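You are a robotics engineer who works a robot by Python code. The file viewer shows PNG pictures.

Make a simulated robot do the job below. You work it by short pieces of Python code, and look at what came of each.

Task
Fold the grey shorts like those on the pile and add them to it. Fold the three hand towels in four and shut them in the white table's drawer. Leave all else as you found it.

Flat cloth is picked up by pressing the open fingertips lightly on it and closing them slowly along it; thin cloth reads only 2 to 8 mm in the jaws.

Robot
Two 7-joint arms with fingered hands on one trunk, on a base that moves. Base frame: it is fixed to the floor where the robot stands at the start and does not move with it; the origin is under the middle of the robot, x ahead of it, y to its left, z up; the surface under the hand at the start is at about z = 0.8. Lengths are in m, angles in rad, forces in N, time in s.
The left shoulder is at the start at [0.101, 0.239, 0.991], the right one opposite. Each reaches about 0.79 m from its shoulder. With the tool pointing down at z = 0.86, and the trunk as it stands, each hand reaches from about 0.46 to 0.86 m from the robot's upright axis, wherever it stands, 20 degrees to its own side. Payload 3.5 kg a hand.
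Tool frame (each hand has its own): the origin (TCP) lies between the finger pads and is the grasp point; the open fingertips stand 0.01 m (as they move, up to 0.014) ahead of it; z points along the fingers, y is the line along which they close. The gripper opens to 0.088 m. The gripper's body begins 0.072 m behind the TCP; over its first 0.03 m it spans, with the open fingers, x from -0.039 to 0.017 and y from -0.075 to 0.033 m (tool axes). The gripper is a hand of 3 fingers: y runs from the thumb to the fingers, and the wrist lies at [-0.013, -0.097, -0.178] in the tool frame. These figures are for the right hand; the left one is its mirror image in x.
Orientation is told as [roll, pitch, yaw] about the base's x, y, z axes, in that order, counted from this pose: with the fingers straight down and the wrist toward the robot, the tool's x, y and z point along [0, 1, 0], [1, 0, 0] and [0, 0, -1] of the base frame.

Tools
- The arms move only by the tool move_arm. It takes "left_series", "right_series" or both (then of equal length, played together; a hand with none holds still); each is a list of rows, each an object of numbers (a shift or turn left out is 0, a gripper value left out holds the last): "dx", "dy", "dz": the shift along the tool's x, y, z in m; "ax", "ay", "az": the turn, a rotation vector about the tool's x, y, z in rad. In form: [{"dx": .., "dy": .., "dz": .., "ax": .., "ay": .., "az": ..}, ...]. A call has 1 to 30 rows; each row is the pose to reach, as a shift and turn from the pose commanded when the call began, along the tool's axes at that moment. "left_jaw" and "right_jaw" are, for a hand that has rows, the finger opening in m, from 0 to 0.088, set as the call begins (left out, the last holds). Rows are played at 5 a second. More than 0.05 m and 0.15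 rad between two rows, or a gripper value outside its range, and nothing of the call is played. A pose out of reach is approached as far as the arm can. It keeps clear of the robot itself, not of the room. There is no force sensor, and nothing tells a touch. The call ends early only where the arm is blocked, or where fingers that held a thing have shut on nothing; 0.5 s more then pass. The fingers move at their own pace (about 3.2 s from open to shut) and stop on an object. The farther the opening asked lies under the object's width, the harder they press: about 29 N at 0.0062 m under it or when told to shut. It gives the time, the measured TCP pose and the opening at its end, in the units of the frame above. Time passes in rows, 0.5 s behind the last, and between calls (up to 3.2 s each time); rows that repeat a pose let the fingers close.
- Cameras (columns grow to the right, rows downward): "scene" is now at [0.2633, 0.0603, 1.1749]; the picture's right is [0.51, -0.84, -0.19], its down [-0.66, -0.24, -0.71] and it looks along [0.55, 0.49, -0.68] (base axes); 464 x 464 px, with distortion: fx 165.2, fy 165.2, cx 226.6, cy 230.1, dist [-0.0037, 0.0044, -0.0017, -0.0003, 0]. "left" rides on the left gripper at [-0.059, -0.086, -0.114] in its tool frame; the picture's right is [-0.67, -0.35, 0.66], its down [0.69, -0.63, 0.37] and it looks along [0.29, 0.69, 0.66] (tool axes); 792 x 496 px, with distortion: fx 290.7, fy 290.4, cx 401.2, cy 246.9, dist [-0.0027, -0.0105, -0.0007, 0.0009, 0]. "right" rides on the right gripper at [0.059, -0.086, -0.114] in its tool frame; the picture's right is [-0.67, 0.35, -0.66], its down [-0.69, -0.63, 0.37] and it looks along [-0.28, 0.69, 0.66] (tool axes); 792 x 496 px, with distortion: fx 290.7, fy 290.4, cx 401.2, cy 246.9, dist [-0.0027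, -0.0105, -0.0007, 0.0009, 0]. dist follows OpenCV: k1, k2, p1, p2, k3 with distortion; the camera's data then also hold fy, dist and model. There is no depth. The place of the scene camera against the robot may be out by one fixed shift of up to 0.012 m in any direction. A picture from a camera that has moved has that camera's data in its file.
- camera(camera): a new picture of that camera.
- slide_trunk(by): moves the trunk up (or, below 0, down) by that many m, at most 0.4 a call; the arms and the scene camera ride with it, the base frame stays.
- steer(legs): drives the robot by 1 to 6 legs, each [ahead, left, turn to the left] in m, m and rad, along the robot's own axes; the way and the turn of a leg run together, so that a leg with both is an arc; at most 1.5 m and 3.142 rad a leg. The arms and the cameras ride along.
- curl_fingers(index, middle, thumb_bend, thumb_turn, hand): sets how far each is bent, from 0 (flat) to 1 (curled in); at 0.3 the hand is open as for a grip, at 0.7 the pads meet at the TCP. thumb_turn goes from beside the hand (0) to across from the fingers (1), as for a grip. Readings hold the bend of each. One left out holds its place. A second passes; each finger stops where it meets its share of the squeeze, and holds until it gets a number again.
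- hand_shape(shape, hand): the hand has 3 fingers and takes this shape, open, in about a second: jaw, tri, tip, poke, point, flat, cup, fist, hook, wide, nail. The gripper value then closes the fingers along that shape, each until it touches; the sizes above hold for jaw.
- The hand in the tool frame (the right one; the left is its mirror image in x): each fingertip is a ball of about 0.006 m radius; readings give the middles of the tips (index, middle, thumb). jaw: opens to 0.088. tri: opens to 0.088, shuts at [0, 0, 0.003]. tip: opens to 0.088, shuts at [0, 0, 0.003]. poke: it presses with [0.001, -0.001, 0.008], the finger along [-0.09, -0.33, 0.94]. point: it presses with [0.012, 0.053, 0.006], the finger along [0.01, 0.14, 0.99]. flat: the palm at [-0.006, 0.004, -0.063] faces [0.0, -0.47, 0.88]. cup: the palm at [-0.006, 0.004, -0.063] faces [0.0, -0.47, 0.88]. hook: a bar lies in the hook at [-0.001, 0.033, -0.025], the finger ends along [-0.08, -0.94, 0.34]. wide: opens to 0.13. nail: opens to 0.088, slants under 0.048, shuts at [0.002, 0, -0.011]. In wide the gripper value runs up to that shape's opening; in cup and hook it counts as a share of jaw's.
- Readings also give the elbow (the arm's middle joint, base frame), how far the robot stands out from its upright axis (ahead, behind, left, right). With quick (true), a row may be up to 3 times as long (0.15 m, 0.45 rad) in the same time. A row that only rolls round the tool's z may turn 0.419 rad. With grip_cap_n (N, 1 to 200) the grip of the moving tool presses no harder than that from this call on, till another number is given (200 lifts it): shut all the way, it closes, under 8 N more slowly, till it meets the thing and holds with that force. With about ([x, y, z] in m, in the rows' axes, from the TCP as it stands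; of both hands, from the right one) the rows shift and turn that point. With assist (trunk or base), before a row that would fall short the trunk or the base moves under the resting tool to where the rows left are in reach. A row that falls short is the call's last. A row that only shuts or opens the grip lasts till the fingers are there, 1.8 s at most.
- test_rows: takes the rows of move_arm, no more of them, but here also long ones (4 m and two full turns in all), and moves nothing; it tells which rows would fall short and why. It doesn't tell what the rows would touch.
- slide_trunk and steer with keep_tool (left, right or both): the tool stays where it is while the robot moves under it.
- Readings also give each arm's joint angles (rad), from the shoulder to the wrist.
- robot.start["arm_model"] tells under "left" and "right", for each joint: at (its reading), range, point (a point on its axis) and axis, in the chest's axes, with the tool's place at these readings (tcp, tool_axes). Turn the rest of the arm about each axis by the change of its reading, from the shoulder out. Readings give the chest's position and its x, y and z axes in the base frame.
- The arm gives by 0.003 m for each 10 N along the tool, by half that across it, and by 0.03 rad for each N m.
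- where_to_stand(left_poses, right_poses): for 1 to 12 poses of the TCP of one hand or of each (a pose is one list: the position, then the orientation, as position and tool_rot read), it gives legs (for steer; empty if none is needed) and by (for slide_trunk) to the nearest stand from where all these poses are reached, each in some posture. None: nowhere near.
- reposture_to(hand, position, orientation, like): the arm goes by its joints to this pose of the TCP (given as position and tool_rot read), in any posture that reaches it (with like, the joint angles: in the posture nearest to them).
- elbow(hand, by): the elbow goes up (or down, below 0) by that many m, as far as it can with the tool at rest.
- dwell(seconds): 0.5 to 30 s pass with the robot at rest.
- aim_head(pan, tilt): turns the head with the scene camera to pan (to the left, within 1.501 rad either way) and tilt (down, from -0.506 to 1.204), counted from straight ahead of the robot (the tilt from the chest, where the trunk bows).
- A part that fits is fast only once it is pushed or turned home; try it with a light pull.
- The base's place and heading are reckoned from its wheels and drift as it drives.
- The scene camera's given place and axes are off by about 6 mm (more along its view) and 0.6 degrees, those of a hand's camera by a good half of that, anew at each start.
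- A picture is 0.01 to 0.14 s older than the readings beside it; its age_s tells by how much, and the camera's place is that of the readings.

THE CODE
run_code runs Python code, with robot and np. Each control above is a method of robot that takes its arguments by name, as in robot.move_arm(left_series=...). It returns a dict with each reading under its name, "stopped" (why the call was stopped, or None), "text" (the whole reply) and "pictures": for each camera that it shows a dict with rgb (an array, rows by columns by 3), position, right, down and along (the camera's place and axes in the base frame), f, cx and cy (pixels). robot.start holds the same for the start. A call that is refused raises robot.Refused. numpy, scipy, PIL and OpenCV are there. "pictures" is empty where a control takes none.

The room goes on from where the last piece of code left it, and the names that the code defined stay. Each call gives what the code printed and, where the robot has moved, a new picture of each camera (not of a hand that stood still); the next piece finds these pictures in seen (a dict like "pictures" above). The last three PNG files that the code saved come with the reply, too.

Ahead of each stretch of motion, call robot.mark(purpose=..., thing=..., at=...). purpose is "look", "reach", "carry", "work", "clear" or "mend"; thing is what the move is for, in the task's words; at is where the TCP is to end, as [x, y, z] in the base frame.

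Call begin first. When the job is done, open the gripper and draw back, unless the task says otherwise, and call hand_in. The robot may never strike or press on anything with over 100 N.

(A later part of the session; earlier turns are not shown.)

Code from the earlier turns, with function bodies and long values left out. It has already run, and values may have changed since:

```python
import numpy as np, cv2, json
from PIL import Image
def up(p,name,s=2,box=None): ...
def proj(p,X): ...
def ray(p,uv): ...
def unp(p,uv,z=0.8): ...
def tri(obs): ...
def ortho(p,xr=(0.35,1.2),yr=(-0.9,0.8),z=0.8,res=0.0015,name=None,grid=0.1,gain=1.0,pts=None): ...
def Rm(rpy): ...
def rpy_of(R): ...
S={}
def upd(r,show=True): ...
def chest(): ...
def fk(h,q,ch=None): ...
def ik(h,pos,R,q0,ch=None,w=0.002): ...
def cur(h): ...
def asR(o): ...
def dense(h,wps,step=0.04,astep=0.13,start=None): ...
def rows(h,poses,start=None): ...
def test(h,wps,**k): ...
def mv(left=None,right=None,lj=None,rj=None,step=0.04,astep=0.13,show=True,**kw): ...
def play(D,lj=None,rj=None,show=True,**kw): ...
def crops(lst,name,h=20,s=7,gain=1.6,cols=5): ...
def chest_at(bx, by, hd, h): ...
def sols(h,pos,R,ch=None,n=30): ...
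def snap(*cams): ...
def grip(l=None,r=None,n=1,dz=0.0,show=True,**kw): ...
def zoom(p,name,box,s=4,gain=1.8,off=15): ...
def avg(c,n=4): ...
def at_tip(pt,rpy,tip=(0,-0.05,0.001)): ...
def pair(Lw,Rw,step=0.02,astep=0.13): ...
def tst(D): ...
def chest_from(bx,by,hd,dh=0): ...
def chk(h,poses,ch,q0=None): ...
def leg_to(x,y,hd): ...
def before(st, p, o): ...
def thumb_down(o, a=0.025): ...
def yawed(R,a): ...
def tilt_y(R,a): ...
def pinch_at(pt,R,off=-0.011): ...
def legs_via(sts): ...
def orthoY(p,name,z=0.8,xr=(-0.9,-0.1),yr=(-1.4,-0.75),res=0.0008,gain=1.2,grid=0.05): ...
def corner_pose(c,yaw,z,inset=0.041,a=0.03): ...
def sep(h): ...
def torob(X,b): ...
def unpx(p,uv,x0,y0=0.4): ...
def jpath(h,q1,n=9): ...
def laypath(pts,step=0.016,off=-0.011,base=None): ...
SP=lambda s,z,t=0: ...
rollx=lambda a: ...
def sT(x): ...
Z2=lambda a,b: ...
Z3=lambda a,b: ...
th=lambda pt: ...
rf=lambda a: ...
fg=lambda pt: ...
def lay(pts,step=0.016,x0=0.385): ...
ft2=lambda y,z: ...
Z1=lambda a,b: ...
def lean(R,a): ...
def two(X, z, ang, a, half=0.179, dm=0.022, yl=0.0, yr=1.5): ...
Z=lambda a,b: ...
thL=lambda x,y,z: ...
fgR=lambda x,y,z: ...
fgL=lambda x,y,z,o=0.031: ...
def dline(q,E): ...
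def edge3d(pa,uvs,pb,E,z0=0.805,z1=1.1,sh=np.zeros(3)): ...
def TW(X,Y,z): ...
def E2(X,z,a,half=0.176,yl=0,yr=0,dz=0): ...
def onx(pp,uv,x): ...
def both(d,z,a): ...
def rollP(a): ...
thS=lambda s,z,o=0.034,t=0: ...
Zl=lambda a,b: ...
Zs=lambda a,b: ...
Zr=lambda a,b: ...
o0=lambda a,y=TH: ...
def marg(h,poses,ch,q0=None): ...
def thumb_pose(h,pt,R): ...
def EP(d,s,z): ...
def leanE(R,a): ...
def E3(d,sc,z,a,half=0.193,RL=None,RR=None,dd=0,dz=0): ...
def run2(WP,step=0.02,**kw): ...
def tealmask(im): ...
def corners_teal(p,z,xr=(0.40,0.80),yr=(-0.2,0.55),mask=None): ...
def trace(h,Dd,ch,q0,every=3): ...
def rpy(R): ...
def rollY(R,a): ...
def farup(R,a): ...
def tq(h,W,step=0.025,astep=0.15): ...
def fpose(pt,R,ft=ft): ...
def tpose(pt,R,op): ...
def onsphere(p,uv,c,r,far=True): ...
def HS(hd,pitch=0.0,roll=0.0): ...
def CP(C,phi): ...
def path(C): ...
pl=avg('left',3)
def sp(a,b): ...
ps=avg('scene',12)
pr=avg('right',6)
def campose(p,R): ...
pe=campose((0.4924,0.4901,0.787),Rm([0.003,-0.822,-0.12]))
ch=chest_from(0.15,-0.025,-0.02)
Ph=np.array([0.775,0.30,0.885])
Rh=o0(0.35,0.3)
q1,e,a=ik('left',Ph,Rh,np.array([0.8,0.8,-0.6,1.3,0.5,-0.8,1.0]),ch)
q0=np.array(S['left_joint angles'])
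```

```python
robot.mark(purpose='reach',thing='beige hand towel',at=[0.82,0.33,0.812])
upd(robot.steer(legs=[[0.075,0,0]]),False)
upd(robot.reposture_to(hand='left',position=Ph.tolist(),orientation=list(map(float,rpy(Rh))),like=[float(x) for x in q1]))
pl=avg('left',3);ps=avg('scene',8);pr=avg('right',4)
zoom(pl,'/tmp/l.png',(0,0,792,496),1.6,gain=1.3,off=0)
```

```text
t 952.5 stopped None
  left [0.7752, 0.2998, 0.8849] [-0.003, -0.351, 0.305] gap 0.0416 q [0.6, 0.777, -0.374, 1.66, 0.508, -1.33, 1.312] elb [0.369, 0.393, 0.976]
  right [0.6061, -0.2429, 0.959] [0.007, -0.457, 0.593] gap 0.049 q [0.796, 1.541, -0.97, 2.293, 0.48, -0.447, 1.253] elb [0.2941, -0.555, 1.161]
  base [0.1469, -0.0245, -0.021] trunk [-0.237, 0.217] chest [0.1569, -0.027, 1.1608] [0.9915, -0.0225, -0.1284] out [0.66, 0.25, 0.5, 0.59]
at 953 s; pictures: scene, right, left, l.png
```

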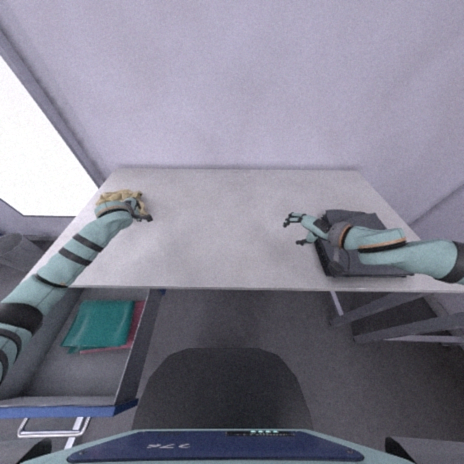

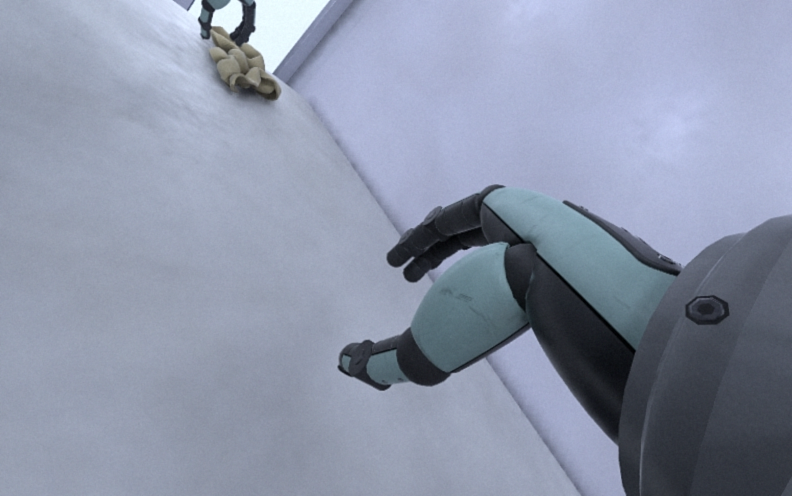

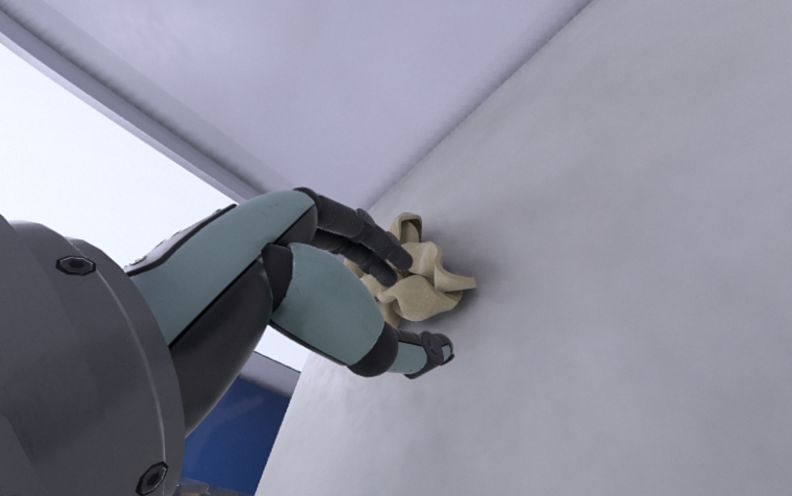

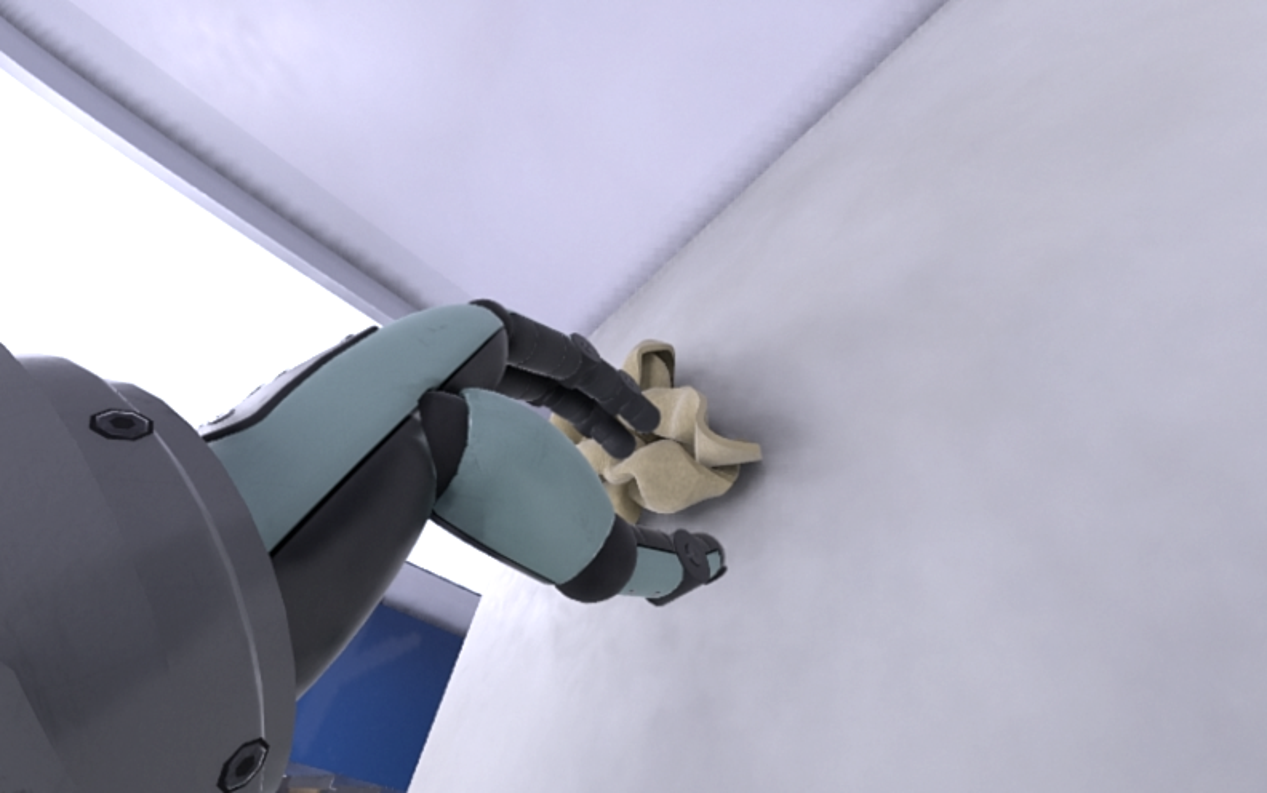

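```python
pl=avg('left',8);pr=avg('right',8)
zoom(pl,'/tmp/l.png',(365,200,495,335),8,gain=2.0,off=40)
zoom(pr,'/tmp/r.png',(200,20,295,110),11,gain=2.3,off=20)
for z in (0.80,0.81,0.82,0.83): print(z,unp(pl,(475.5,282),z),unp(pl,(450,284),z))
```

```text
0.8 [[0.8578 0.3183 0.8   ]] [[0.8726 0.3472 0.8   ]]
0.81 [[0.8468 0.3116 0.81  ]] [[0.8607 0.3388 0.81  ]]
0.82 [[0.8358 0.305  0.82  ]] [[0.8488 0.3304 0.82  ]]
0.83 [[0.8248 0.2983 0.83  ]] [[0.8369 0.3219 0.83  ]]
at 953 s; pictures: l.png, r.png
```

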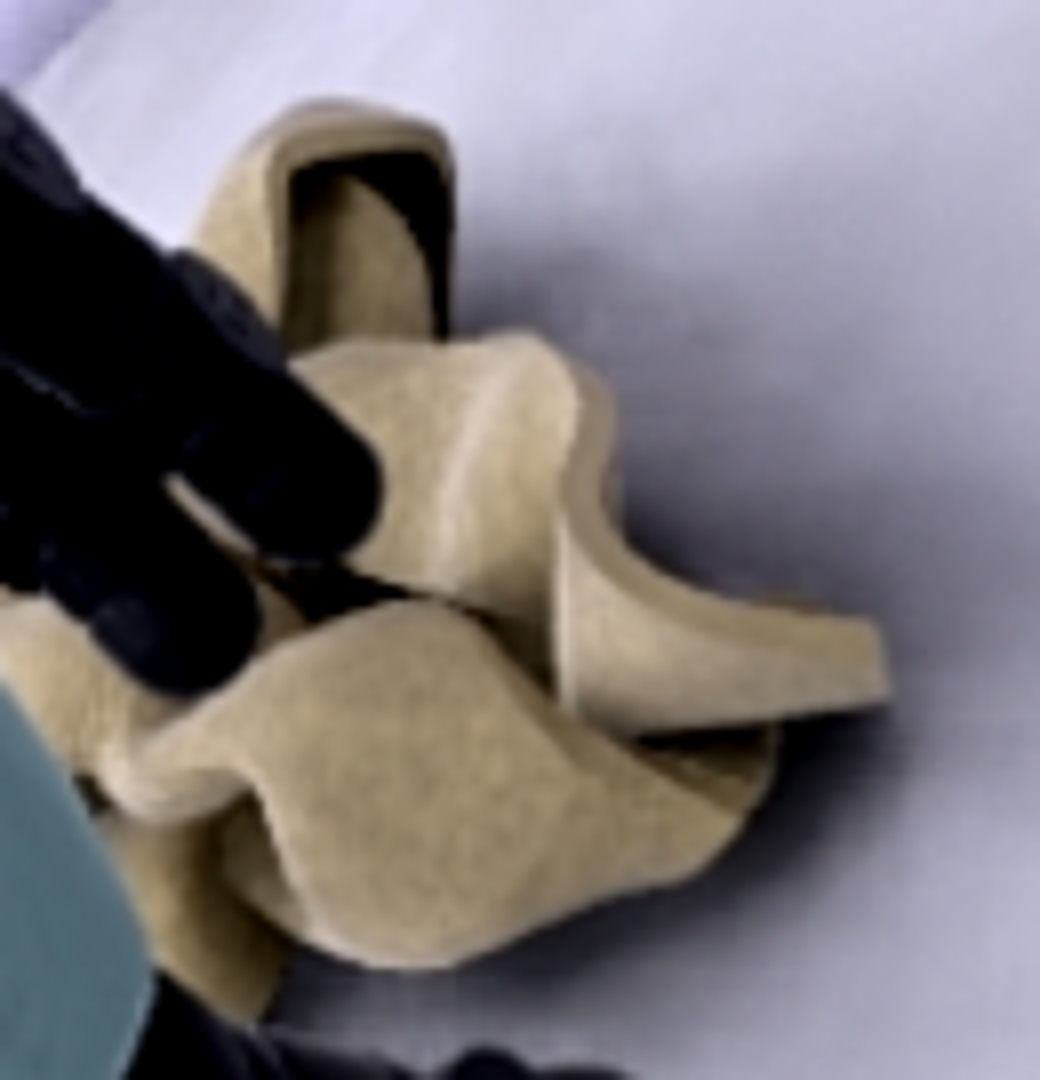

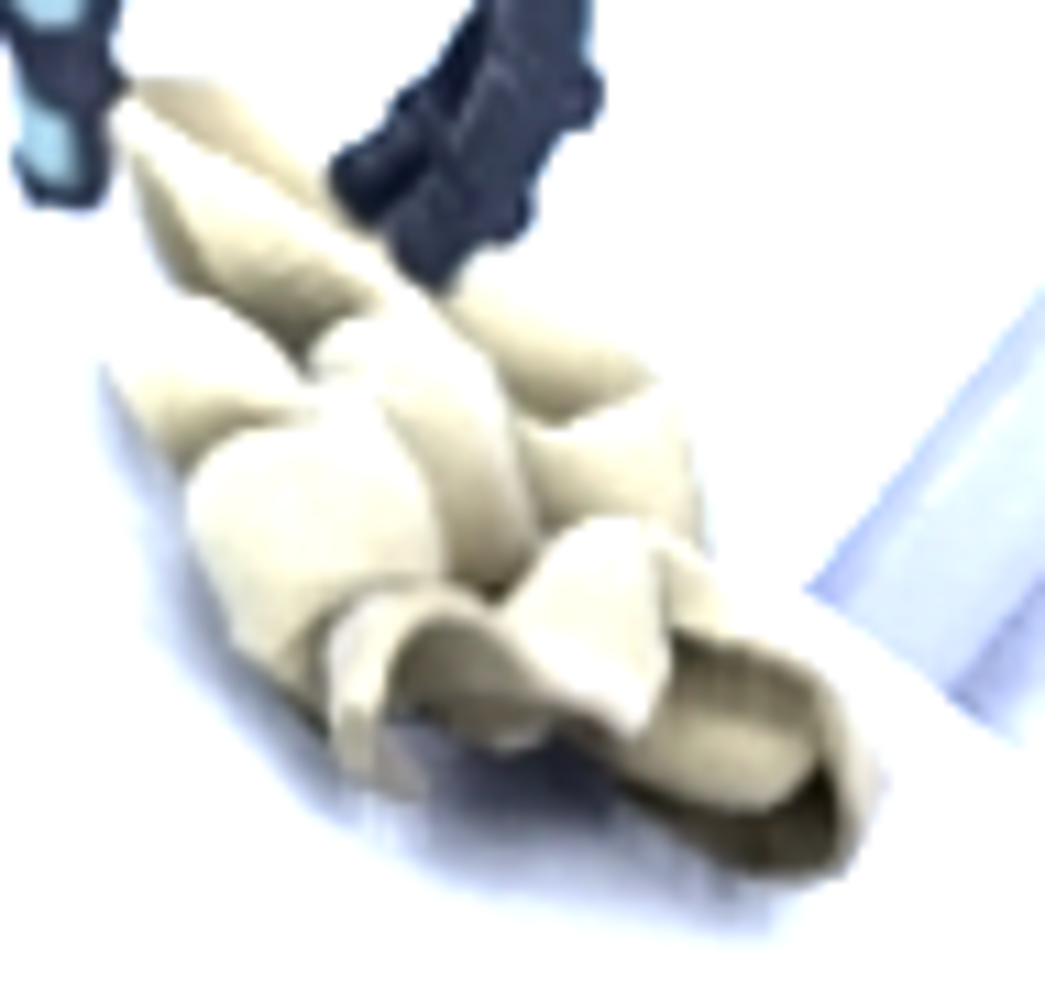

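```python
def lp(a,b): return (365+a/8-.5,200+b/8-.5)
def rp(a,b): return (200+a/11-.5,20+b/11-.5)
print('tip',tri([(pl,lp(882,660)),(pr,rp(355,792))]))
# epipolar lines of left-camera edge points in the right picture
from PIL import ImageDraw
im=Image.open('/tmp/r.png').convert('RGB');dr=ImageDraw.Draw(im)
for k,(a,b) in enumerate([(882,660),(750,620),(650,585),(590,500),(590,400),(760,722),(640,735),(565,715),(775,750)]):
    d=ray(pl,lp(a,b))[0];pts=[]
    for z in np.arange(0.80,0.871,0.01):
        X=pl['position']+d*(z-pl['position'][2])/d[2];uv=proj(pr,X)[0];q=((uv[0]+.5-200)*11,(uv[1]+.5-20)*11);pts.append(q)
        dr.ellipse([q[0]-3,q[1]-3,q[0]+3,q[1]+3],fill=(255,0,0) if k<5 else (0,0,255))
    dr.line(pts,fill=(255,0,0) if k<5 else (0,0,255));dr.text(pts[0],str(k),fill=(0,160,0))
    print(k,[unp(pl,lp(a,b),z)[0].round(3).tolist() for z in (0.81,0.83,0.85)])
im.save('/tmp/r2.png')
```

```text
tip (array([0.8437, 0.3144, 0.8047]), [0.0065, 0.0065])
0 [[0.847, 0.312, 0.81], [0.825, 0.299, 0.83], [0.803, 0.286, 0.85]]
1 [[0.863, 0.329, 0.81], [0.839, 0.313, 0.83], [0.815, 0.298, 0.85]]
2 [[0.878, 0.344, 0.81], [0.852, 0.326, 0.83], [0.826, 0.309, 0.85]]
3 [[0.9, 0.354, 0.81], [0.871, 0.335, 0.83], [0.842, 0.316, 0.85]]
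4 [[0.92, 0.354, 0.81], [0.889, 0.335, 0.83], [0.857, 0.316, 0.85]]
5 [[0.848, 0.328, 0.81], [0.826, 0.313, 0.83], [0.804, 0.297, 0.85]]
6 [[0.856, 0.346, 0.81], [0.832, 0.328, 0.83], [0.809, 0.31, 0.85]]
7 [[0.866, 0.357, 0.81], [0.841, 0.338, 0.83], [0.817, 0.319, 0.85]]
8 [[0.843, 0.327, 0.81], [0.822, 0.311, 0.83], [0.8, 0.296, 0.85]]
at 953 s; pictures: r2.png
```

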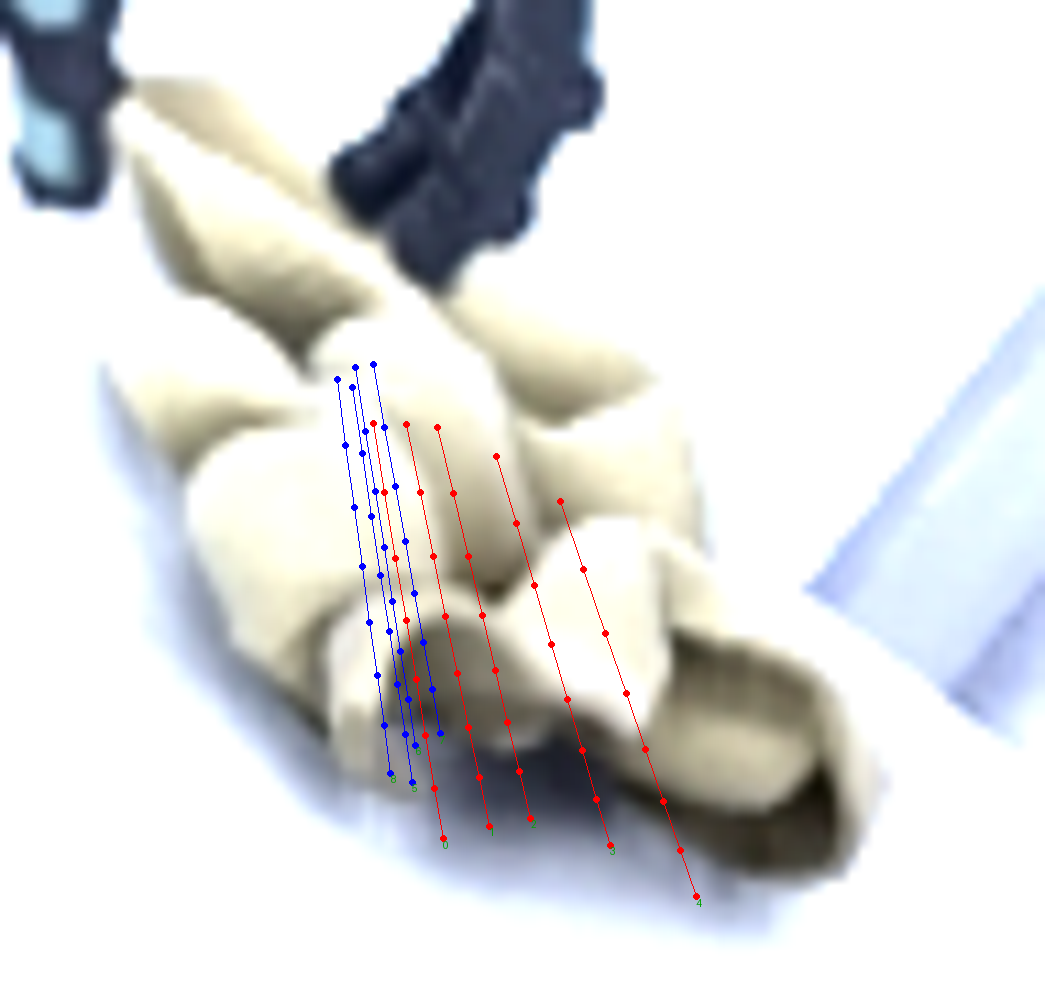

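```python
p,R=cur('left');T=[p+R@np.array(t) for t in S['left_fingertips']]
for t in T:
    uv=proj(pr,t)[0];print(t.round(3),((uv[0]+.5-200)*11).round(),((uv[1]+.5-20)*11).round(), proj(pl,t)[0].round(1))
zoom(ps,'/tmp/s.png',(90,180,170,235),13,gain=1.6,off=20)
```

```text
[0.802 0.302 0.892] 502.0 284.0 [405.9 259.3]
[0.799 0.316 0.889] 443.0 234.0 [393.1 276.3]
[0.751 0.293 0.872] 143.0 202.0 [441.9 348. ]
at 953 s; pictures: s.png
```

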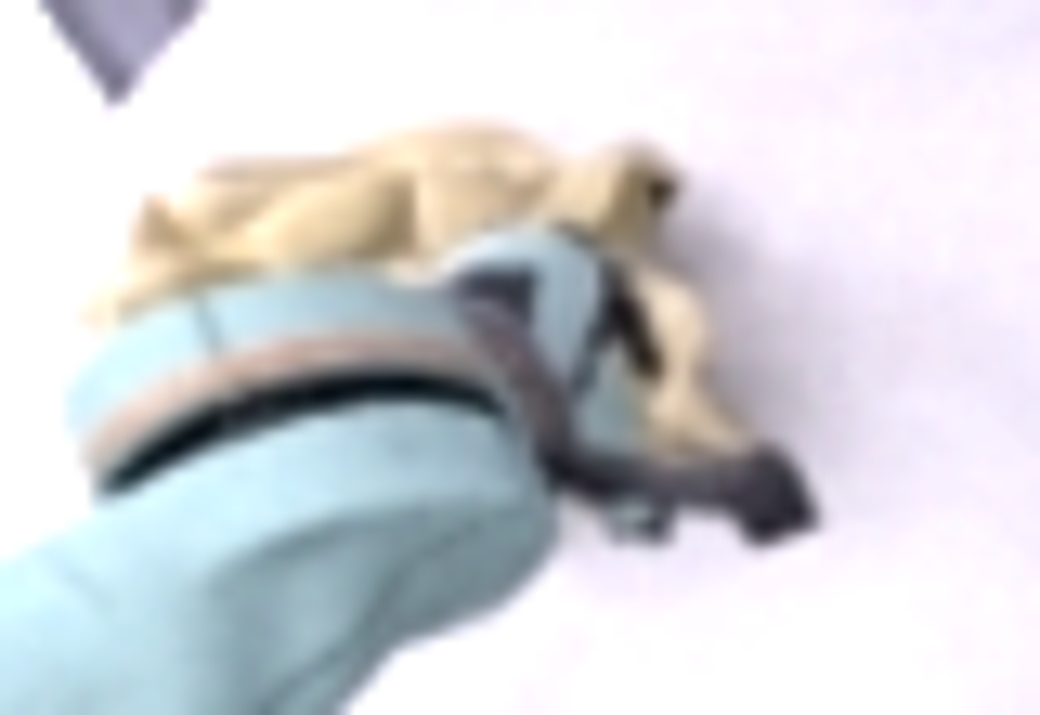

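```python
Rp=o0(0.5,0.3)
def cpose(pt,R): return (np.array(pt)-R@np.array([0,-0.007,0.003]),R)
W=[cpose((0.815,0.326,0.875),Rp)+(0.008,),cpose((0.836,0.331,0.853),Rp)+(0.006,),cpose((0.851,0.332,0.833),Rp)+(0.006,),cpose((0.865,0.332,0.816),Rp)+(0.006,),cpose((0.867,0.332,0.809),Rp)+(0.004,)]
Dd=dense('left',W,0.01,0.1)
q=trace('left',Dd,None,S['left_joint angles'],5);print(len(Dd),tst({'left':Dd}))
```

```text
[0.782 0.304 0.884] 0.0 m0.90 [ 0.61  0.77 -0.39  1.61  0.47 -1.27  1.3 ] [0.37 0.39 0.98]
   [0.813 0.323 0.882] 0.0 m1.04 [ 0.65  0.77 -0.42  1.47  0.3  -1.06  1.29] [0.38 0.39 0.98]
   [0.833 0.331 0.866] 0.0 m1.14 [ 0.69  0.74 -0.45  1.33  0.22 -0.93  1.29] [0.39 0.37 0.98]
   [0.849 0.333 0.847] 0.0 m1.10 [ 0.74  0.7  -0.48  1.18  0.15 -0.83  1.29] [0.4  0.36 0.98]
   [0.866 0.333 0.826] 0.0 m0.96 [ 0.8   0.64 -0.51  1.    0.07 -0.71  1.3 ] [0.42 0.34 0.99]
   [0.871 0.333 0.815] 0.0 m0.88 [ 0.83  0.61 -0.52  0.91  0.02 -0.65  1.31] [0.43 0.33 0.99]
min marg 0.88 maxerr 0.000
24 True
at 953 s; pictures: scene
```

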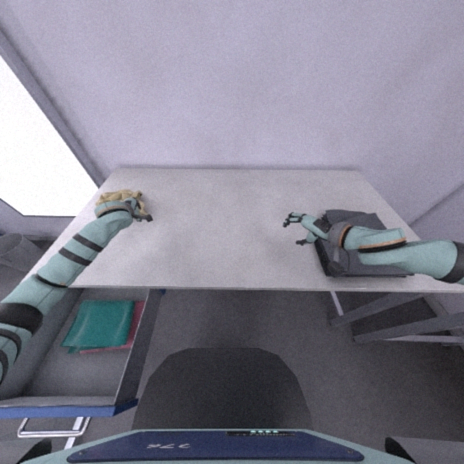

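```python
pl_a=pl
Dd=dense('left',[cpose((0.822,0.328,0.868),Rp)+(0.007,)],0.01,0.1)
play({'left':Dd},lj=0.002,show=False);print(cur('left')[0],S['left_fingertips'])
pl=avg('left',6)
zoom(pl,'/tmp/l.png',(360,180,560,380),5.4,gain=2.0,off=40)
```

```text
[0.8265 0.3291 0.8736] [[-0.0042, 0.0075, 0.003], [0.0091, 0.0074, 0.0032], [-0.0001, -0.008, 0.0026]]
at 955 s; pictures: scene, left, l.png
```

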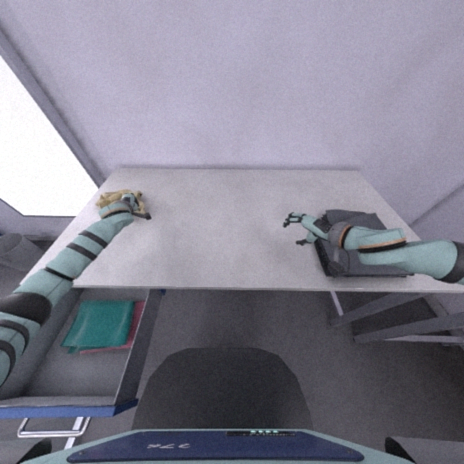

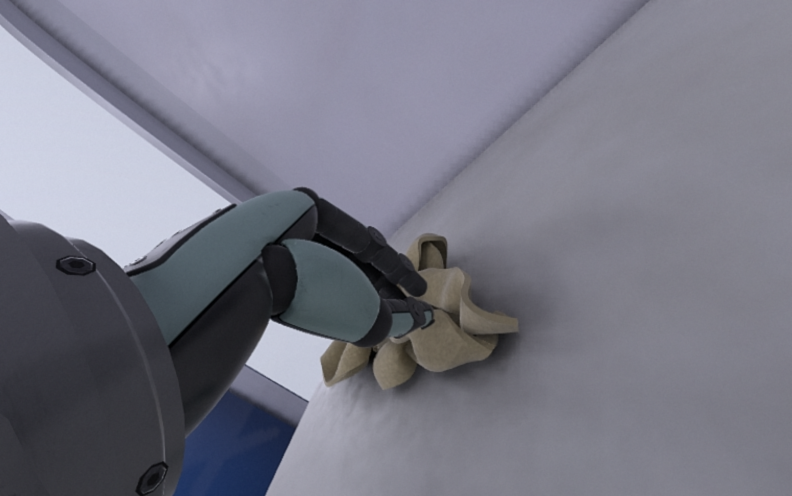

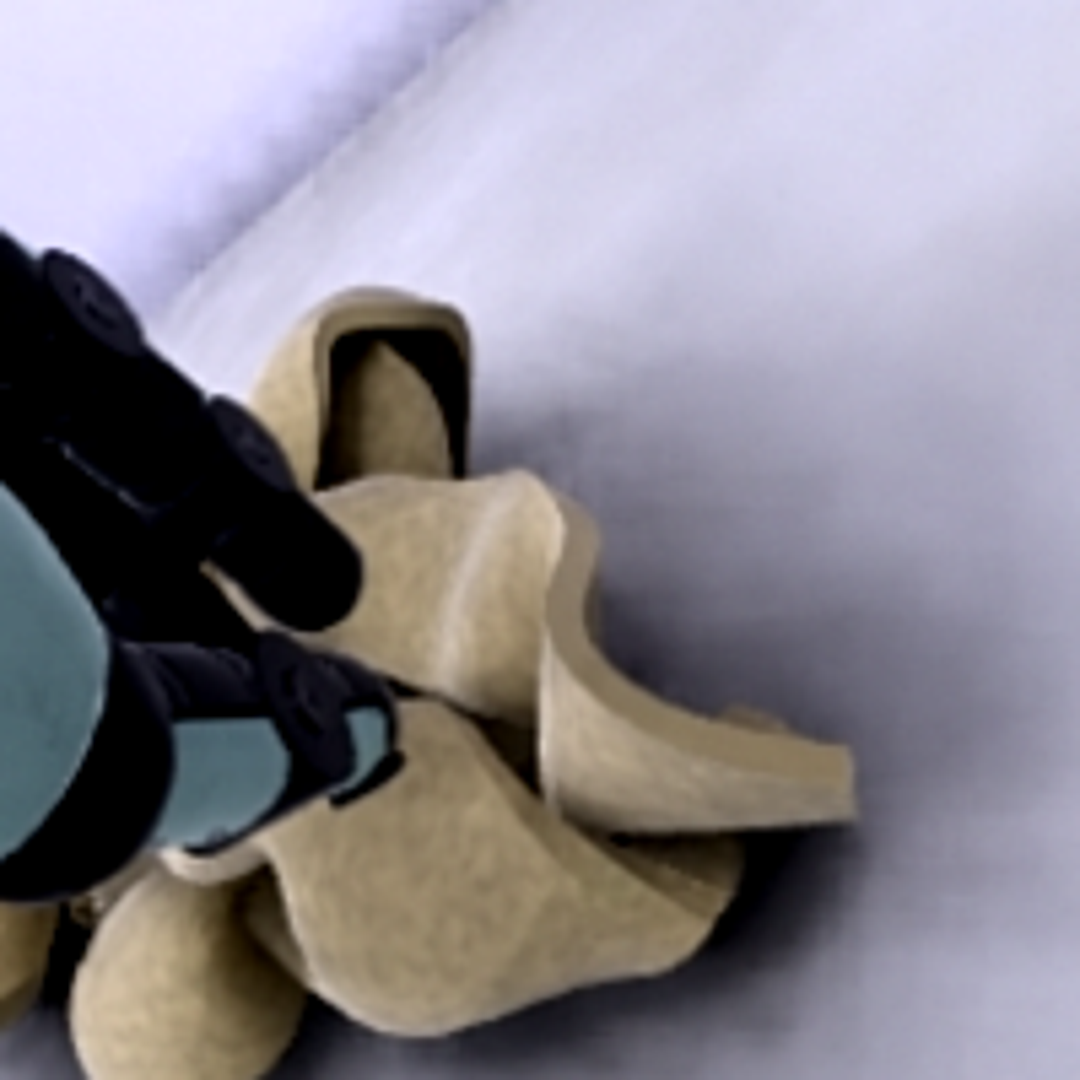

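```python
def lb(a,b): return (360+a/5.4-.5,180+b/5.4-.5)
for nm,A_,B_ in [('tip',(885,695),(855,818)),('tip2',(877,622),(848,745)),('low1',(635,737),(612,837)),('low2',(565,715),(552,812)),('arch',(560,510),(545,640)),('far',(530,335),(520,470)),('lobe',(778,740),(745,850)),('foot',(790,597),(735,708)),('lobe2',(680,880),(665,972))]:
    print(nm,tri([(pl_a,lp(*A_)),(pl,lb(*B_))]))
```

```text
tip (array([0.8332, 0.3069, 0.8186]), [0.0002, 0.0002])
tip2 (array([0.8389, 0.3044, 0.8221]), [0.0001, 0.0001])
low1 (array([0.8422, 0.3358, 0.8218]), [0.0001, 0.0001])
low2 (array([0.8502, 0.3452, 0.8223]), [0.0002, 0.0002])
arch (array([0.7895, 0.2842, 0.8862]), [0.0008, 0.0008])
far (array([0.8799, 0.3285, 0.8472]), [0.0003, 0.0003])
lobe (array([0.8414, 0.3245, 0.8126]), [0.0002, 0.0002])
foot (array([1.0722, 0.4526, 0.6367]), [0.0008, 0.0008])
lobe2 (array([0.8349, 0.3413, 0.8076]), [0.0006, 0.0006])
at 955 s; pictures: none, as the robot has not moved
```

```python
W=[cpose((0.834,0.320,0.852),Rp)+(0.007,),cpose((0.846,0.320,0.832),Rp)+(0.006,),cpose((0.856,0.319,0.817),Rp)+(0.006,),cpose((0.857,0.319,0.8095),Rp)+(0.004,)]
Dd=dense('left',W,0.01,0.1)
play({'left':Dd},show=False);print(cur('left')[0],Dd[-1][0].round(4),S['left_fingertips'])
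pl=avg('left',4);pr=avg('right',6)
zoom(pl,'/tmp/l.png',(330,200,530,400),5.4,gain=2.0,off=30)
zoom(pr,'/tmp/r.png',(200,30,295,120),11,gain=2.3,off=20)
```

```text
[0.8611 0.3205 0.8168] [0.8615 0.3204 0.8155] [[-0.0042, 0.0075, 0.003], [0.0091, 0.0074, 0.0032], [-0.0002, -0.0059, 0.0017]]
at 958 s; pictures: scene, left, l.png, r.png
```

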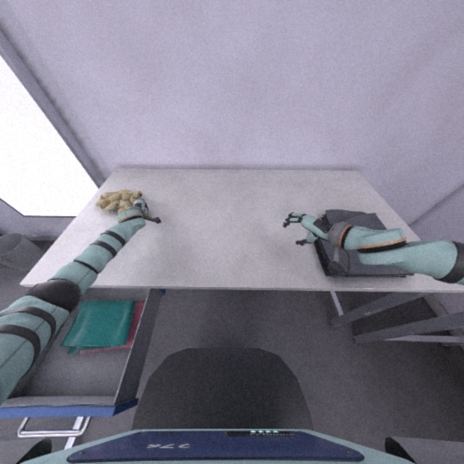

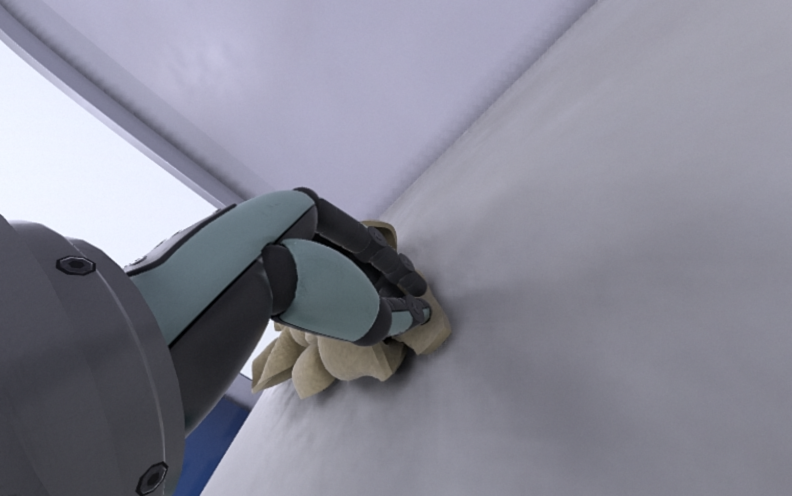

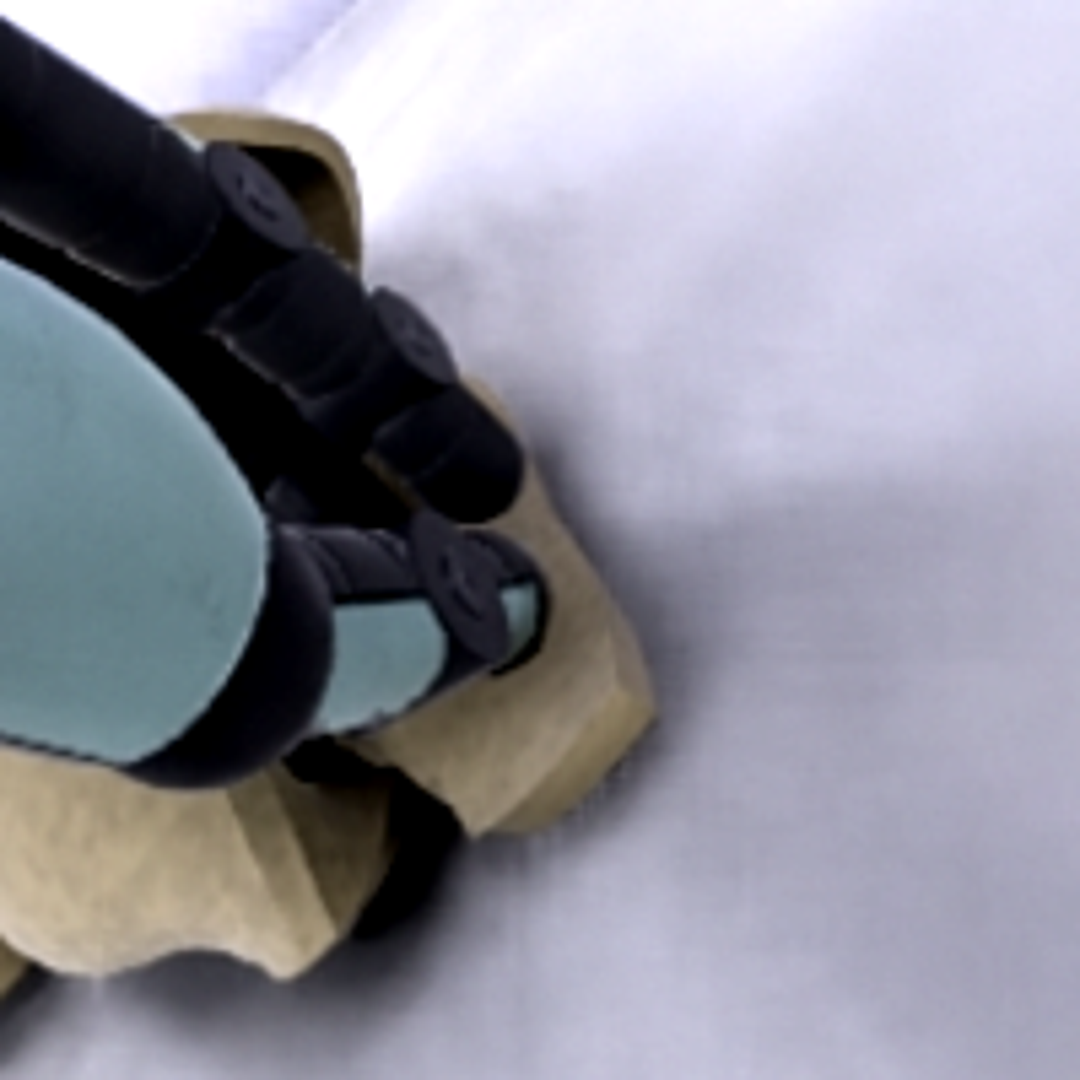

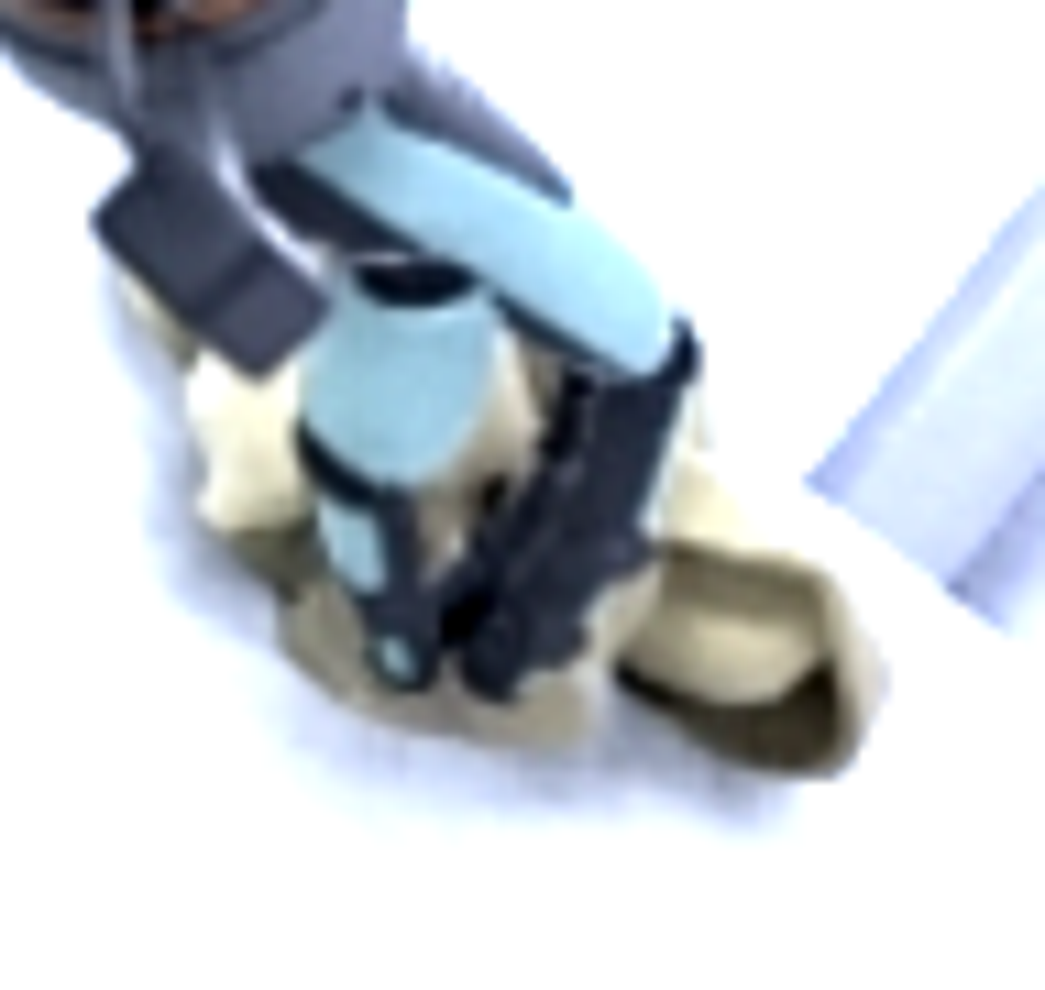

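```python
def lc(a,b): return (330+a/5.4-.5,200+b/5.4-.5)
for nm,q_ in [('corner top',(615,690)),('near edge end',(470,835)),('back',(350,740)),('right edge',(545,510)),('right far',(480,385))]:
    print(nm,unp(pl,lc(*q_),0.806),unp(pl,lc(*q_),0.812))
print('bottom corner',unp(pl,lc(655,715),0.80),unp(pl,lc(530,830),0.80))
p,R=cur('left');print('thumb',(p+R@np.array(S['left_fingertips'][2])).round(4))
```

```text
corner top [[0.8442 0.3082 0.806 ]] [[0.8365 0.3013 0.812 ]]
near edge end [[0.8363 0.3246 0.806 ]] [[0.8293 0.3163 0.812 ]]
back [[0.8577 0.3488 0.806 ]] [[0.8489 0.3385 0.812 ]]
right edge [[0.8759 0.3225 0.806 ]] [[0.8655 0.3144 0.812 ]]
right far [[0.9121 0.3413 0.806 ]] [[0.8986 0.3317 0.812 ]]
bottom corner [[0.8464 0.3094 0.8   ]] [[0.8404 0.3241 0.8   ]]
thumb [0.857  0.319  0.8125]
at 958 s; pictures: none, as the robot has not moved
```

```python
p,R=cur('left');z=p[2]-0.0015
W=[((0.855,0.314,z),Rp,0.005),((0.80,0.24,z),o0(0.48,0.25),0.016),((0.70,0.13,z),o0(0.42,0.1),0.022),((0.60,0.04,z),o0(0.36,-0.05),0.022)]
Dd=dense('left',W,0.02,0.1)
q=trace('left',Dd,None,S['left_joint angles'],4)
robot.mark(purpose='work',thing='beige hand towel',at=[0.60,0.04,0.815])
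if tst({'left':Dd}): play({'left':Dd})
pl=avg('left',2);ps=avg('scene',6);pr=avg('right',3)
zoom(pl,'/tmp/l.png',(150,100,560,496),2.6,gain=1.7,off=10)
zoom(pr,'/tmp/r.png',(60,0,400,220),3.4,gain=1.8,off=10)
zoom(ps,'/tmp/s.png',(90,170,250,290),7,gain=1.5,off=15)
```

```text
[0.858 0.317 0.816] 0.0 m1.00 [ 0.77  0.6  -0.48  1.03  0.02 -0.73  1.32] [0.41 0.33 0.97]
   [0.828 0.277 0.815] 0.0 m0.98 [ 0.67  0.58 -0.46  1.26  0.03 -0.9   1.34] [0.39 0.34 0.95]
   [0.786 0.224 0.815] 0.0 m0.93 [ 0.57  0.53 -0.46  1.49  0.05 -1.07  1.35] [0.36 0.33 0.93]
   [0.729 0.161 0.815] 0.0 m0.79 [ 0.46  0.48 -0.51  1.72  0.07 -1.23  1.34] [0.33 0.32 0.91]
   [0.671 0.104 0.815] 0.0 m0.62 [ 0.38  0.41 -0.58  1.9   0.07 -1.36  1.32] [0.31 0.3  0.89]
   [0.614 0.053 0.815] 0.0 m0.49 [ 0.3   0.33 -0.68  2.02  0.04 -1.47  1.31] [0.28 0.28 0.87]
   [0.6   0.04  0.815] 0.0 m0.47 [ 0.29  0.31 -0.71  2.05  0.03 -1.5   1.3 ] [0.28 0.28 0.87]
min marg 0.47 maxerr 0.000
t 962.6 stopped None
  left [0.6018, 0.0387, 0.8151] [0.005, -0.36, -0.049] gap 0.0046 q [0.297, 0.311, -0.721, 2.047, 0.031, -1.517, 1.319] elb [0.28, 0.279, 0.872]
  right [0.6055, -0.2436, 0.959] [0.009, -0.459, 0.593] gap 0.049 q [0.798, 1.539, -0.972, 2.29, 0.482, -0.447, 1.25] elb [0.295, -0.555, 1.161]
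  base [0.1469, -0.0244, -0.021] trunk [-0.237, 0.217] chest [0.1555, -0.0279, 1.1607] [0.9916, -0.0224, -0.1273] out [0.51, 0.25, 0.38, 0.6]
at 963 s; pictures: scene, left, l.png, r.png, s.png
```

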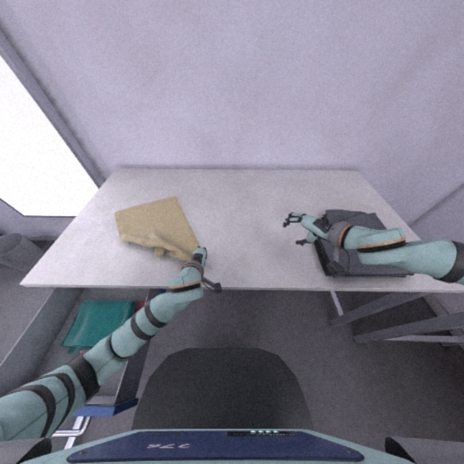

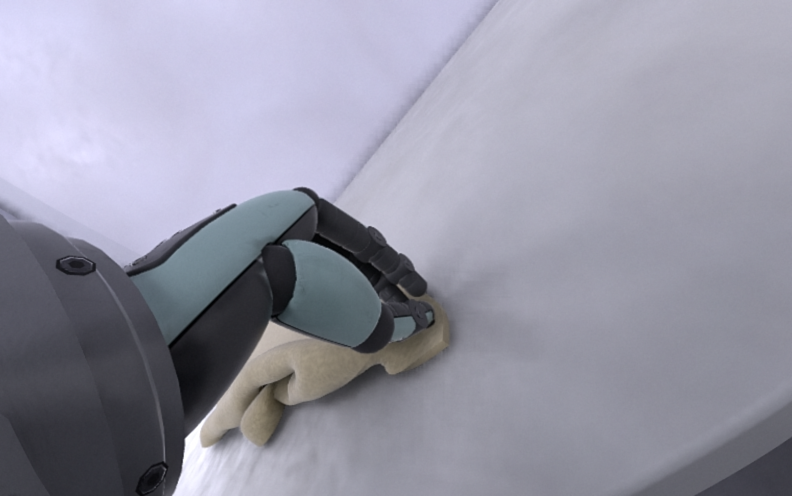

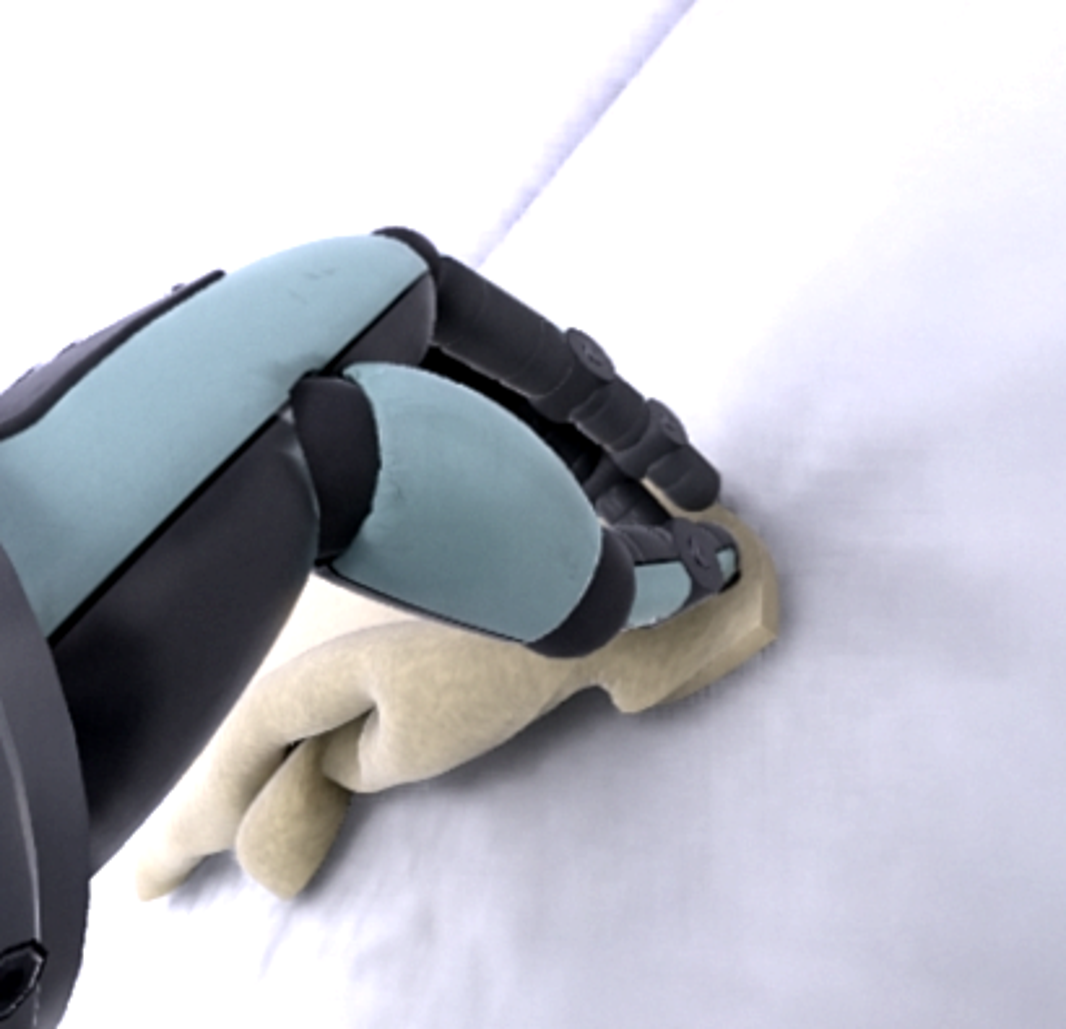

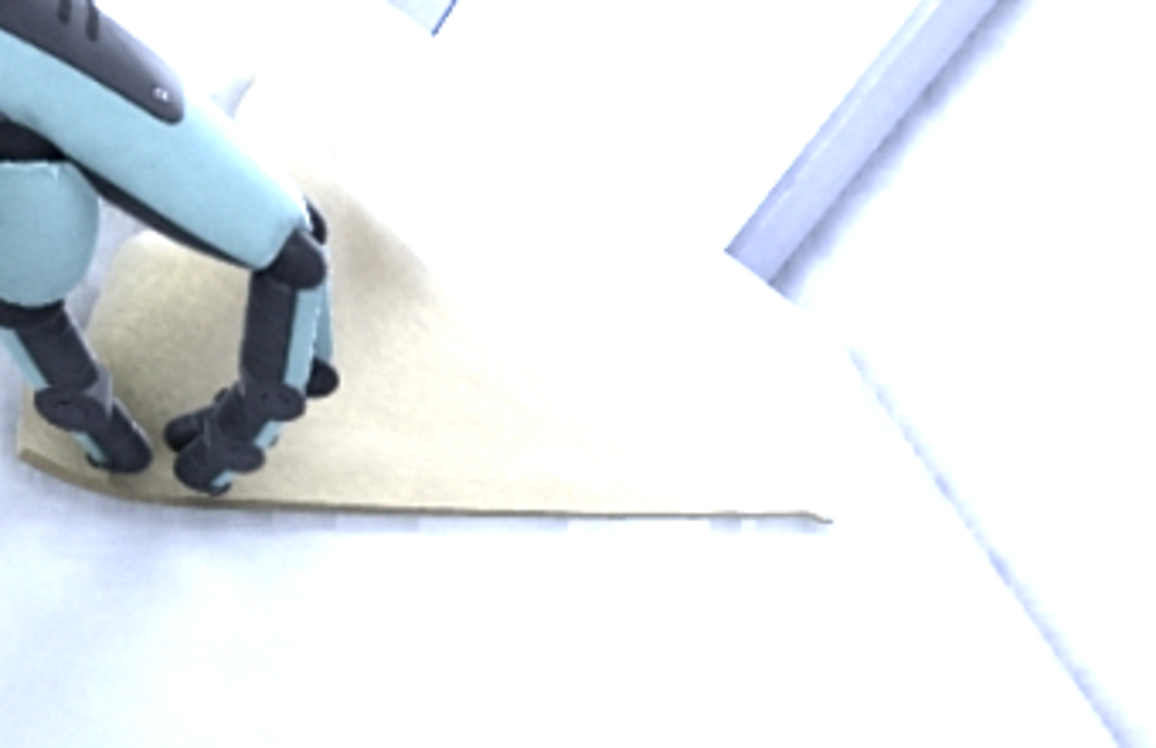

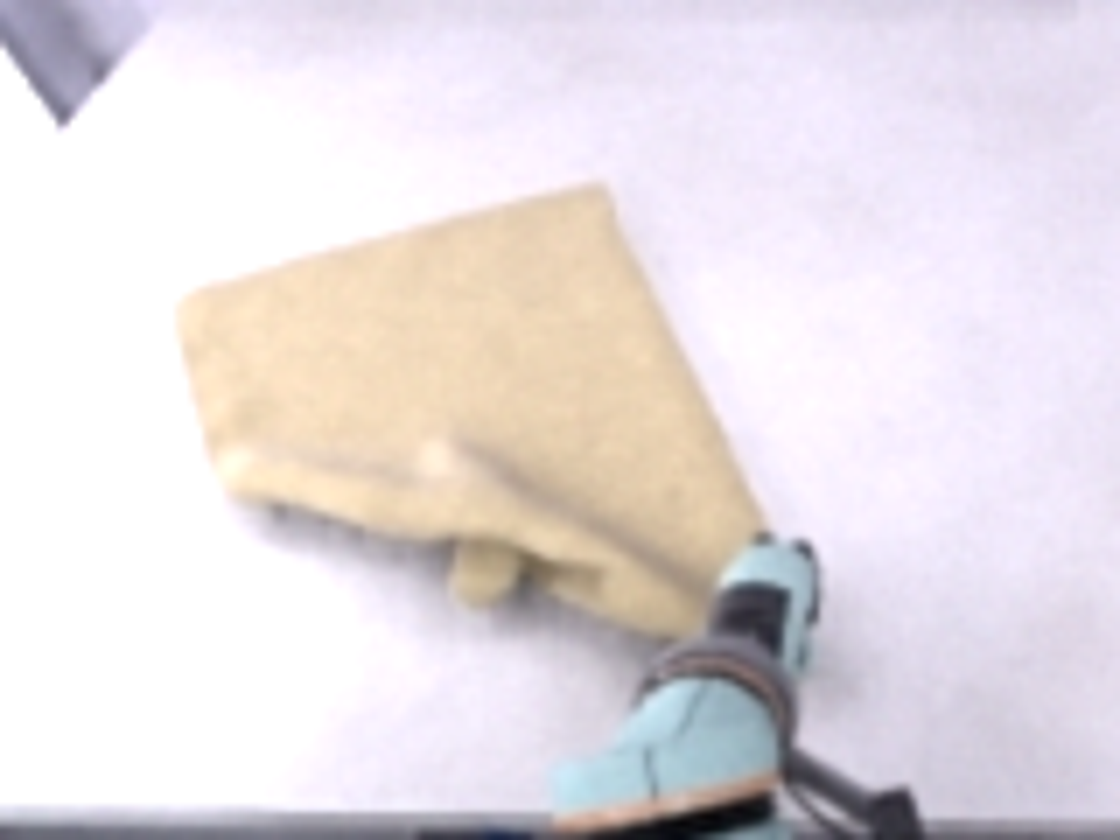

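```python
ortho(ps,(0.48,1.05),(-0.1,0.65),0.805,0.0007,'/tmp/o.png',grid=0.05,gain=1.15)
for q_ in [(603,185),(182,300),(228,492),(480,608)]: print(unp(ps,(90+q_[0]/7-.5,170+q_[1]/7-.5),0.805))
print(unp(pr,(60+832/3.4,520/3.4),0.802),unp(pr,(60+20/3.4,455/3.4),0.81))
```

```text
[[0.981  0.2156 0.805 ]]
[[0.8663 0.4768 0.805 ]]
[[0.705  0.3859 0.805 ]]
[[0.6237 0.2206 0.805 ]]
[[0.9738 0.2076 0.802 ]] [[0.5642 0.0212 0.81  ]]
at 963 s; pictures: o.png
```

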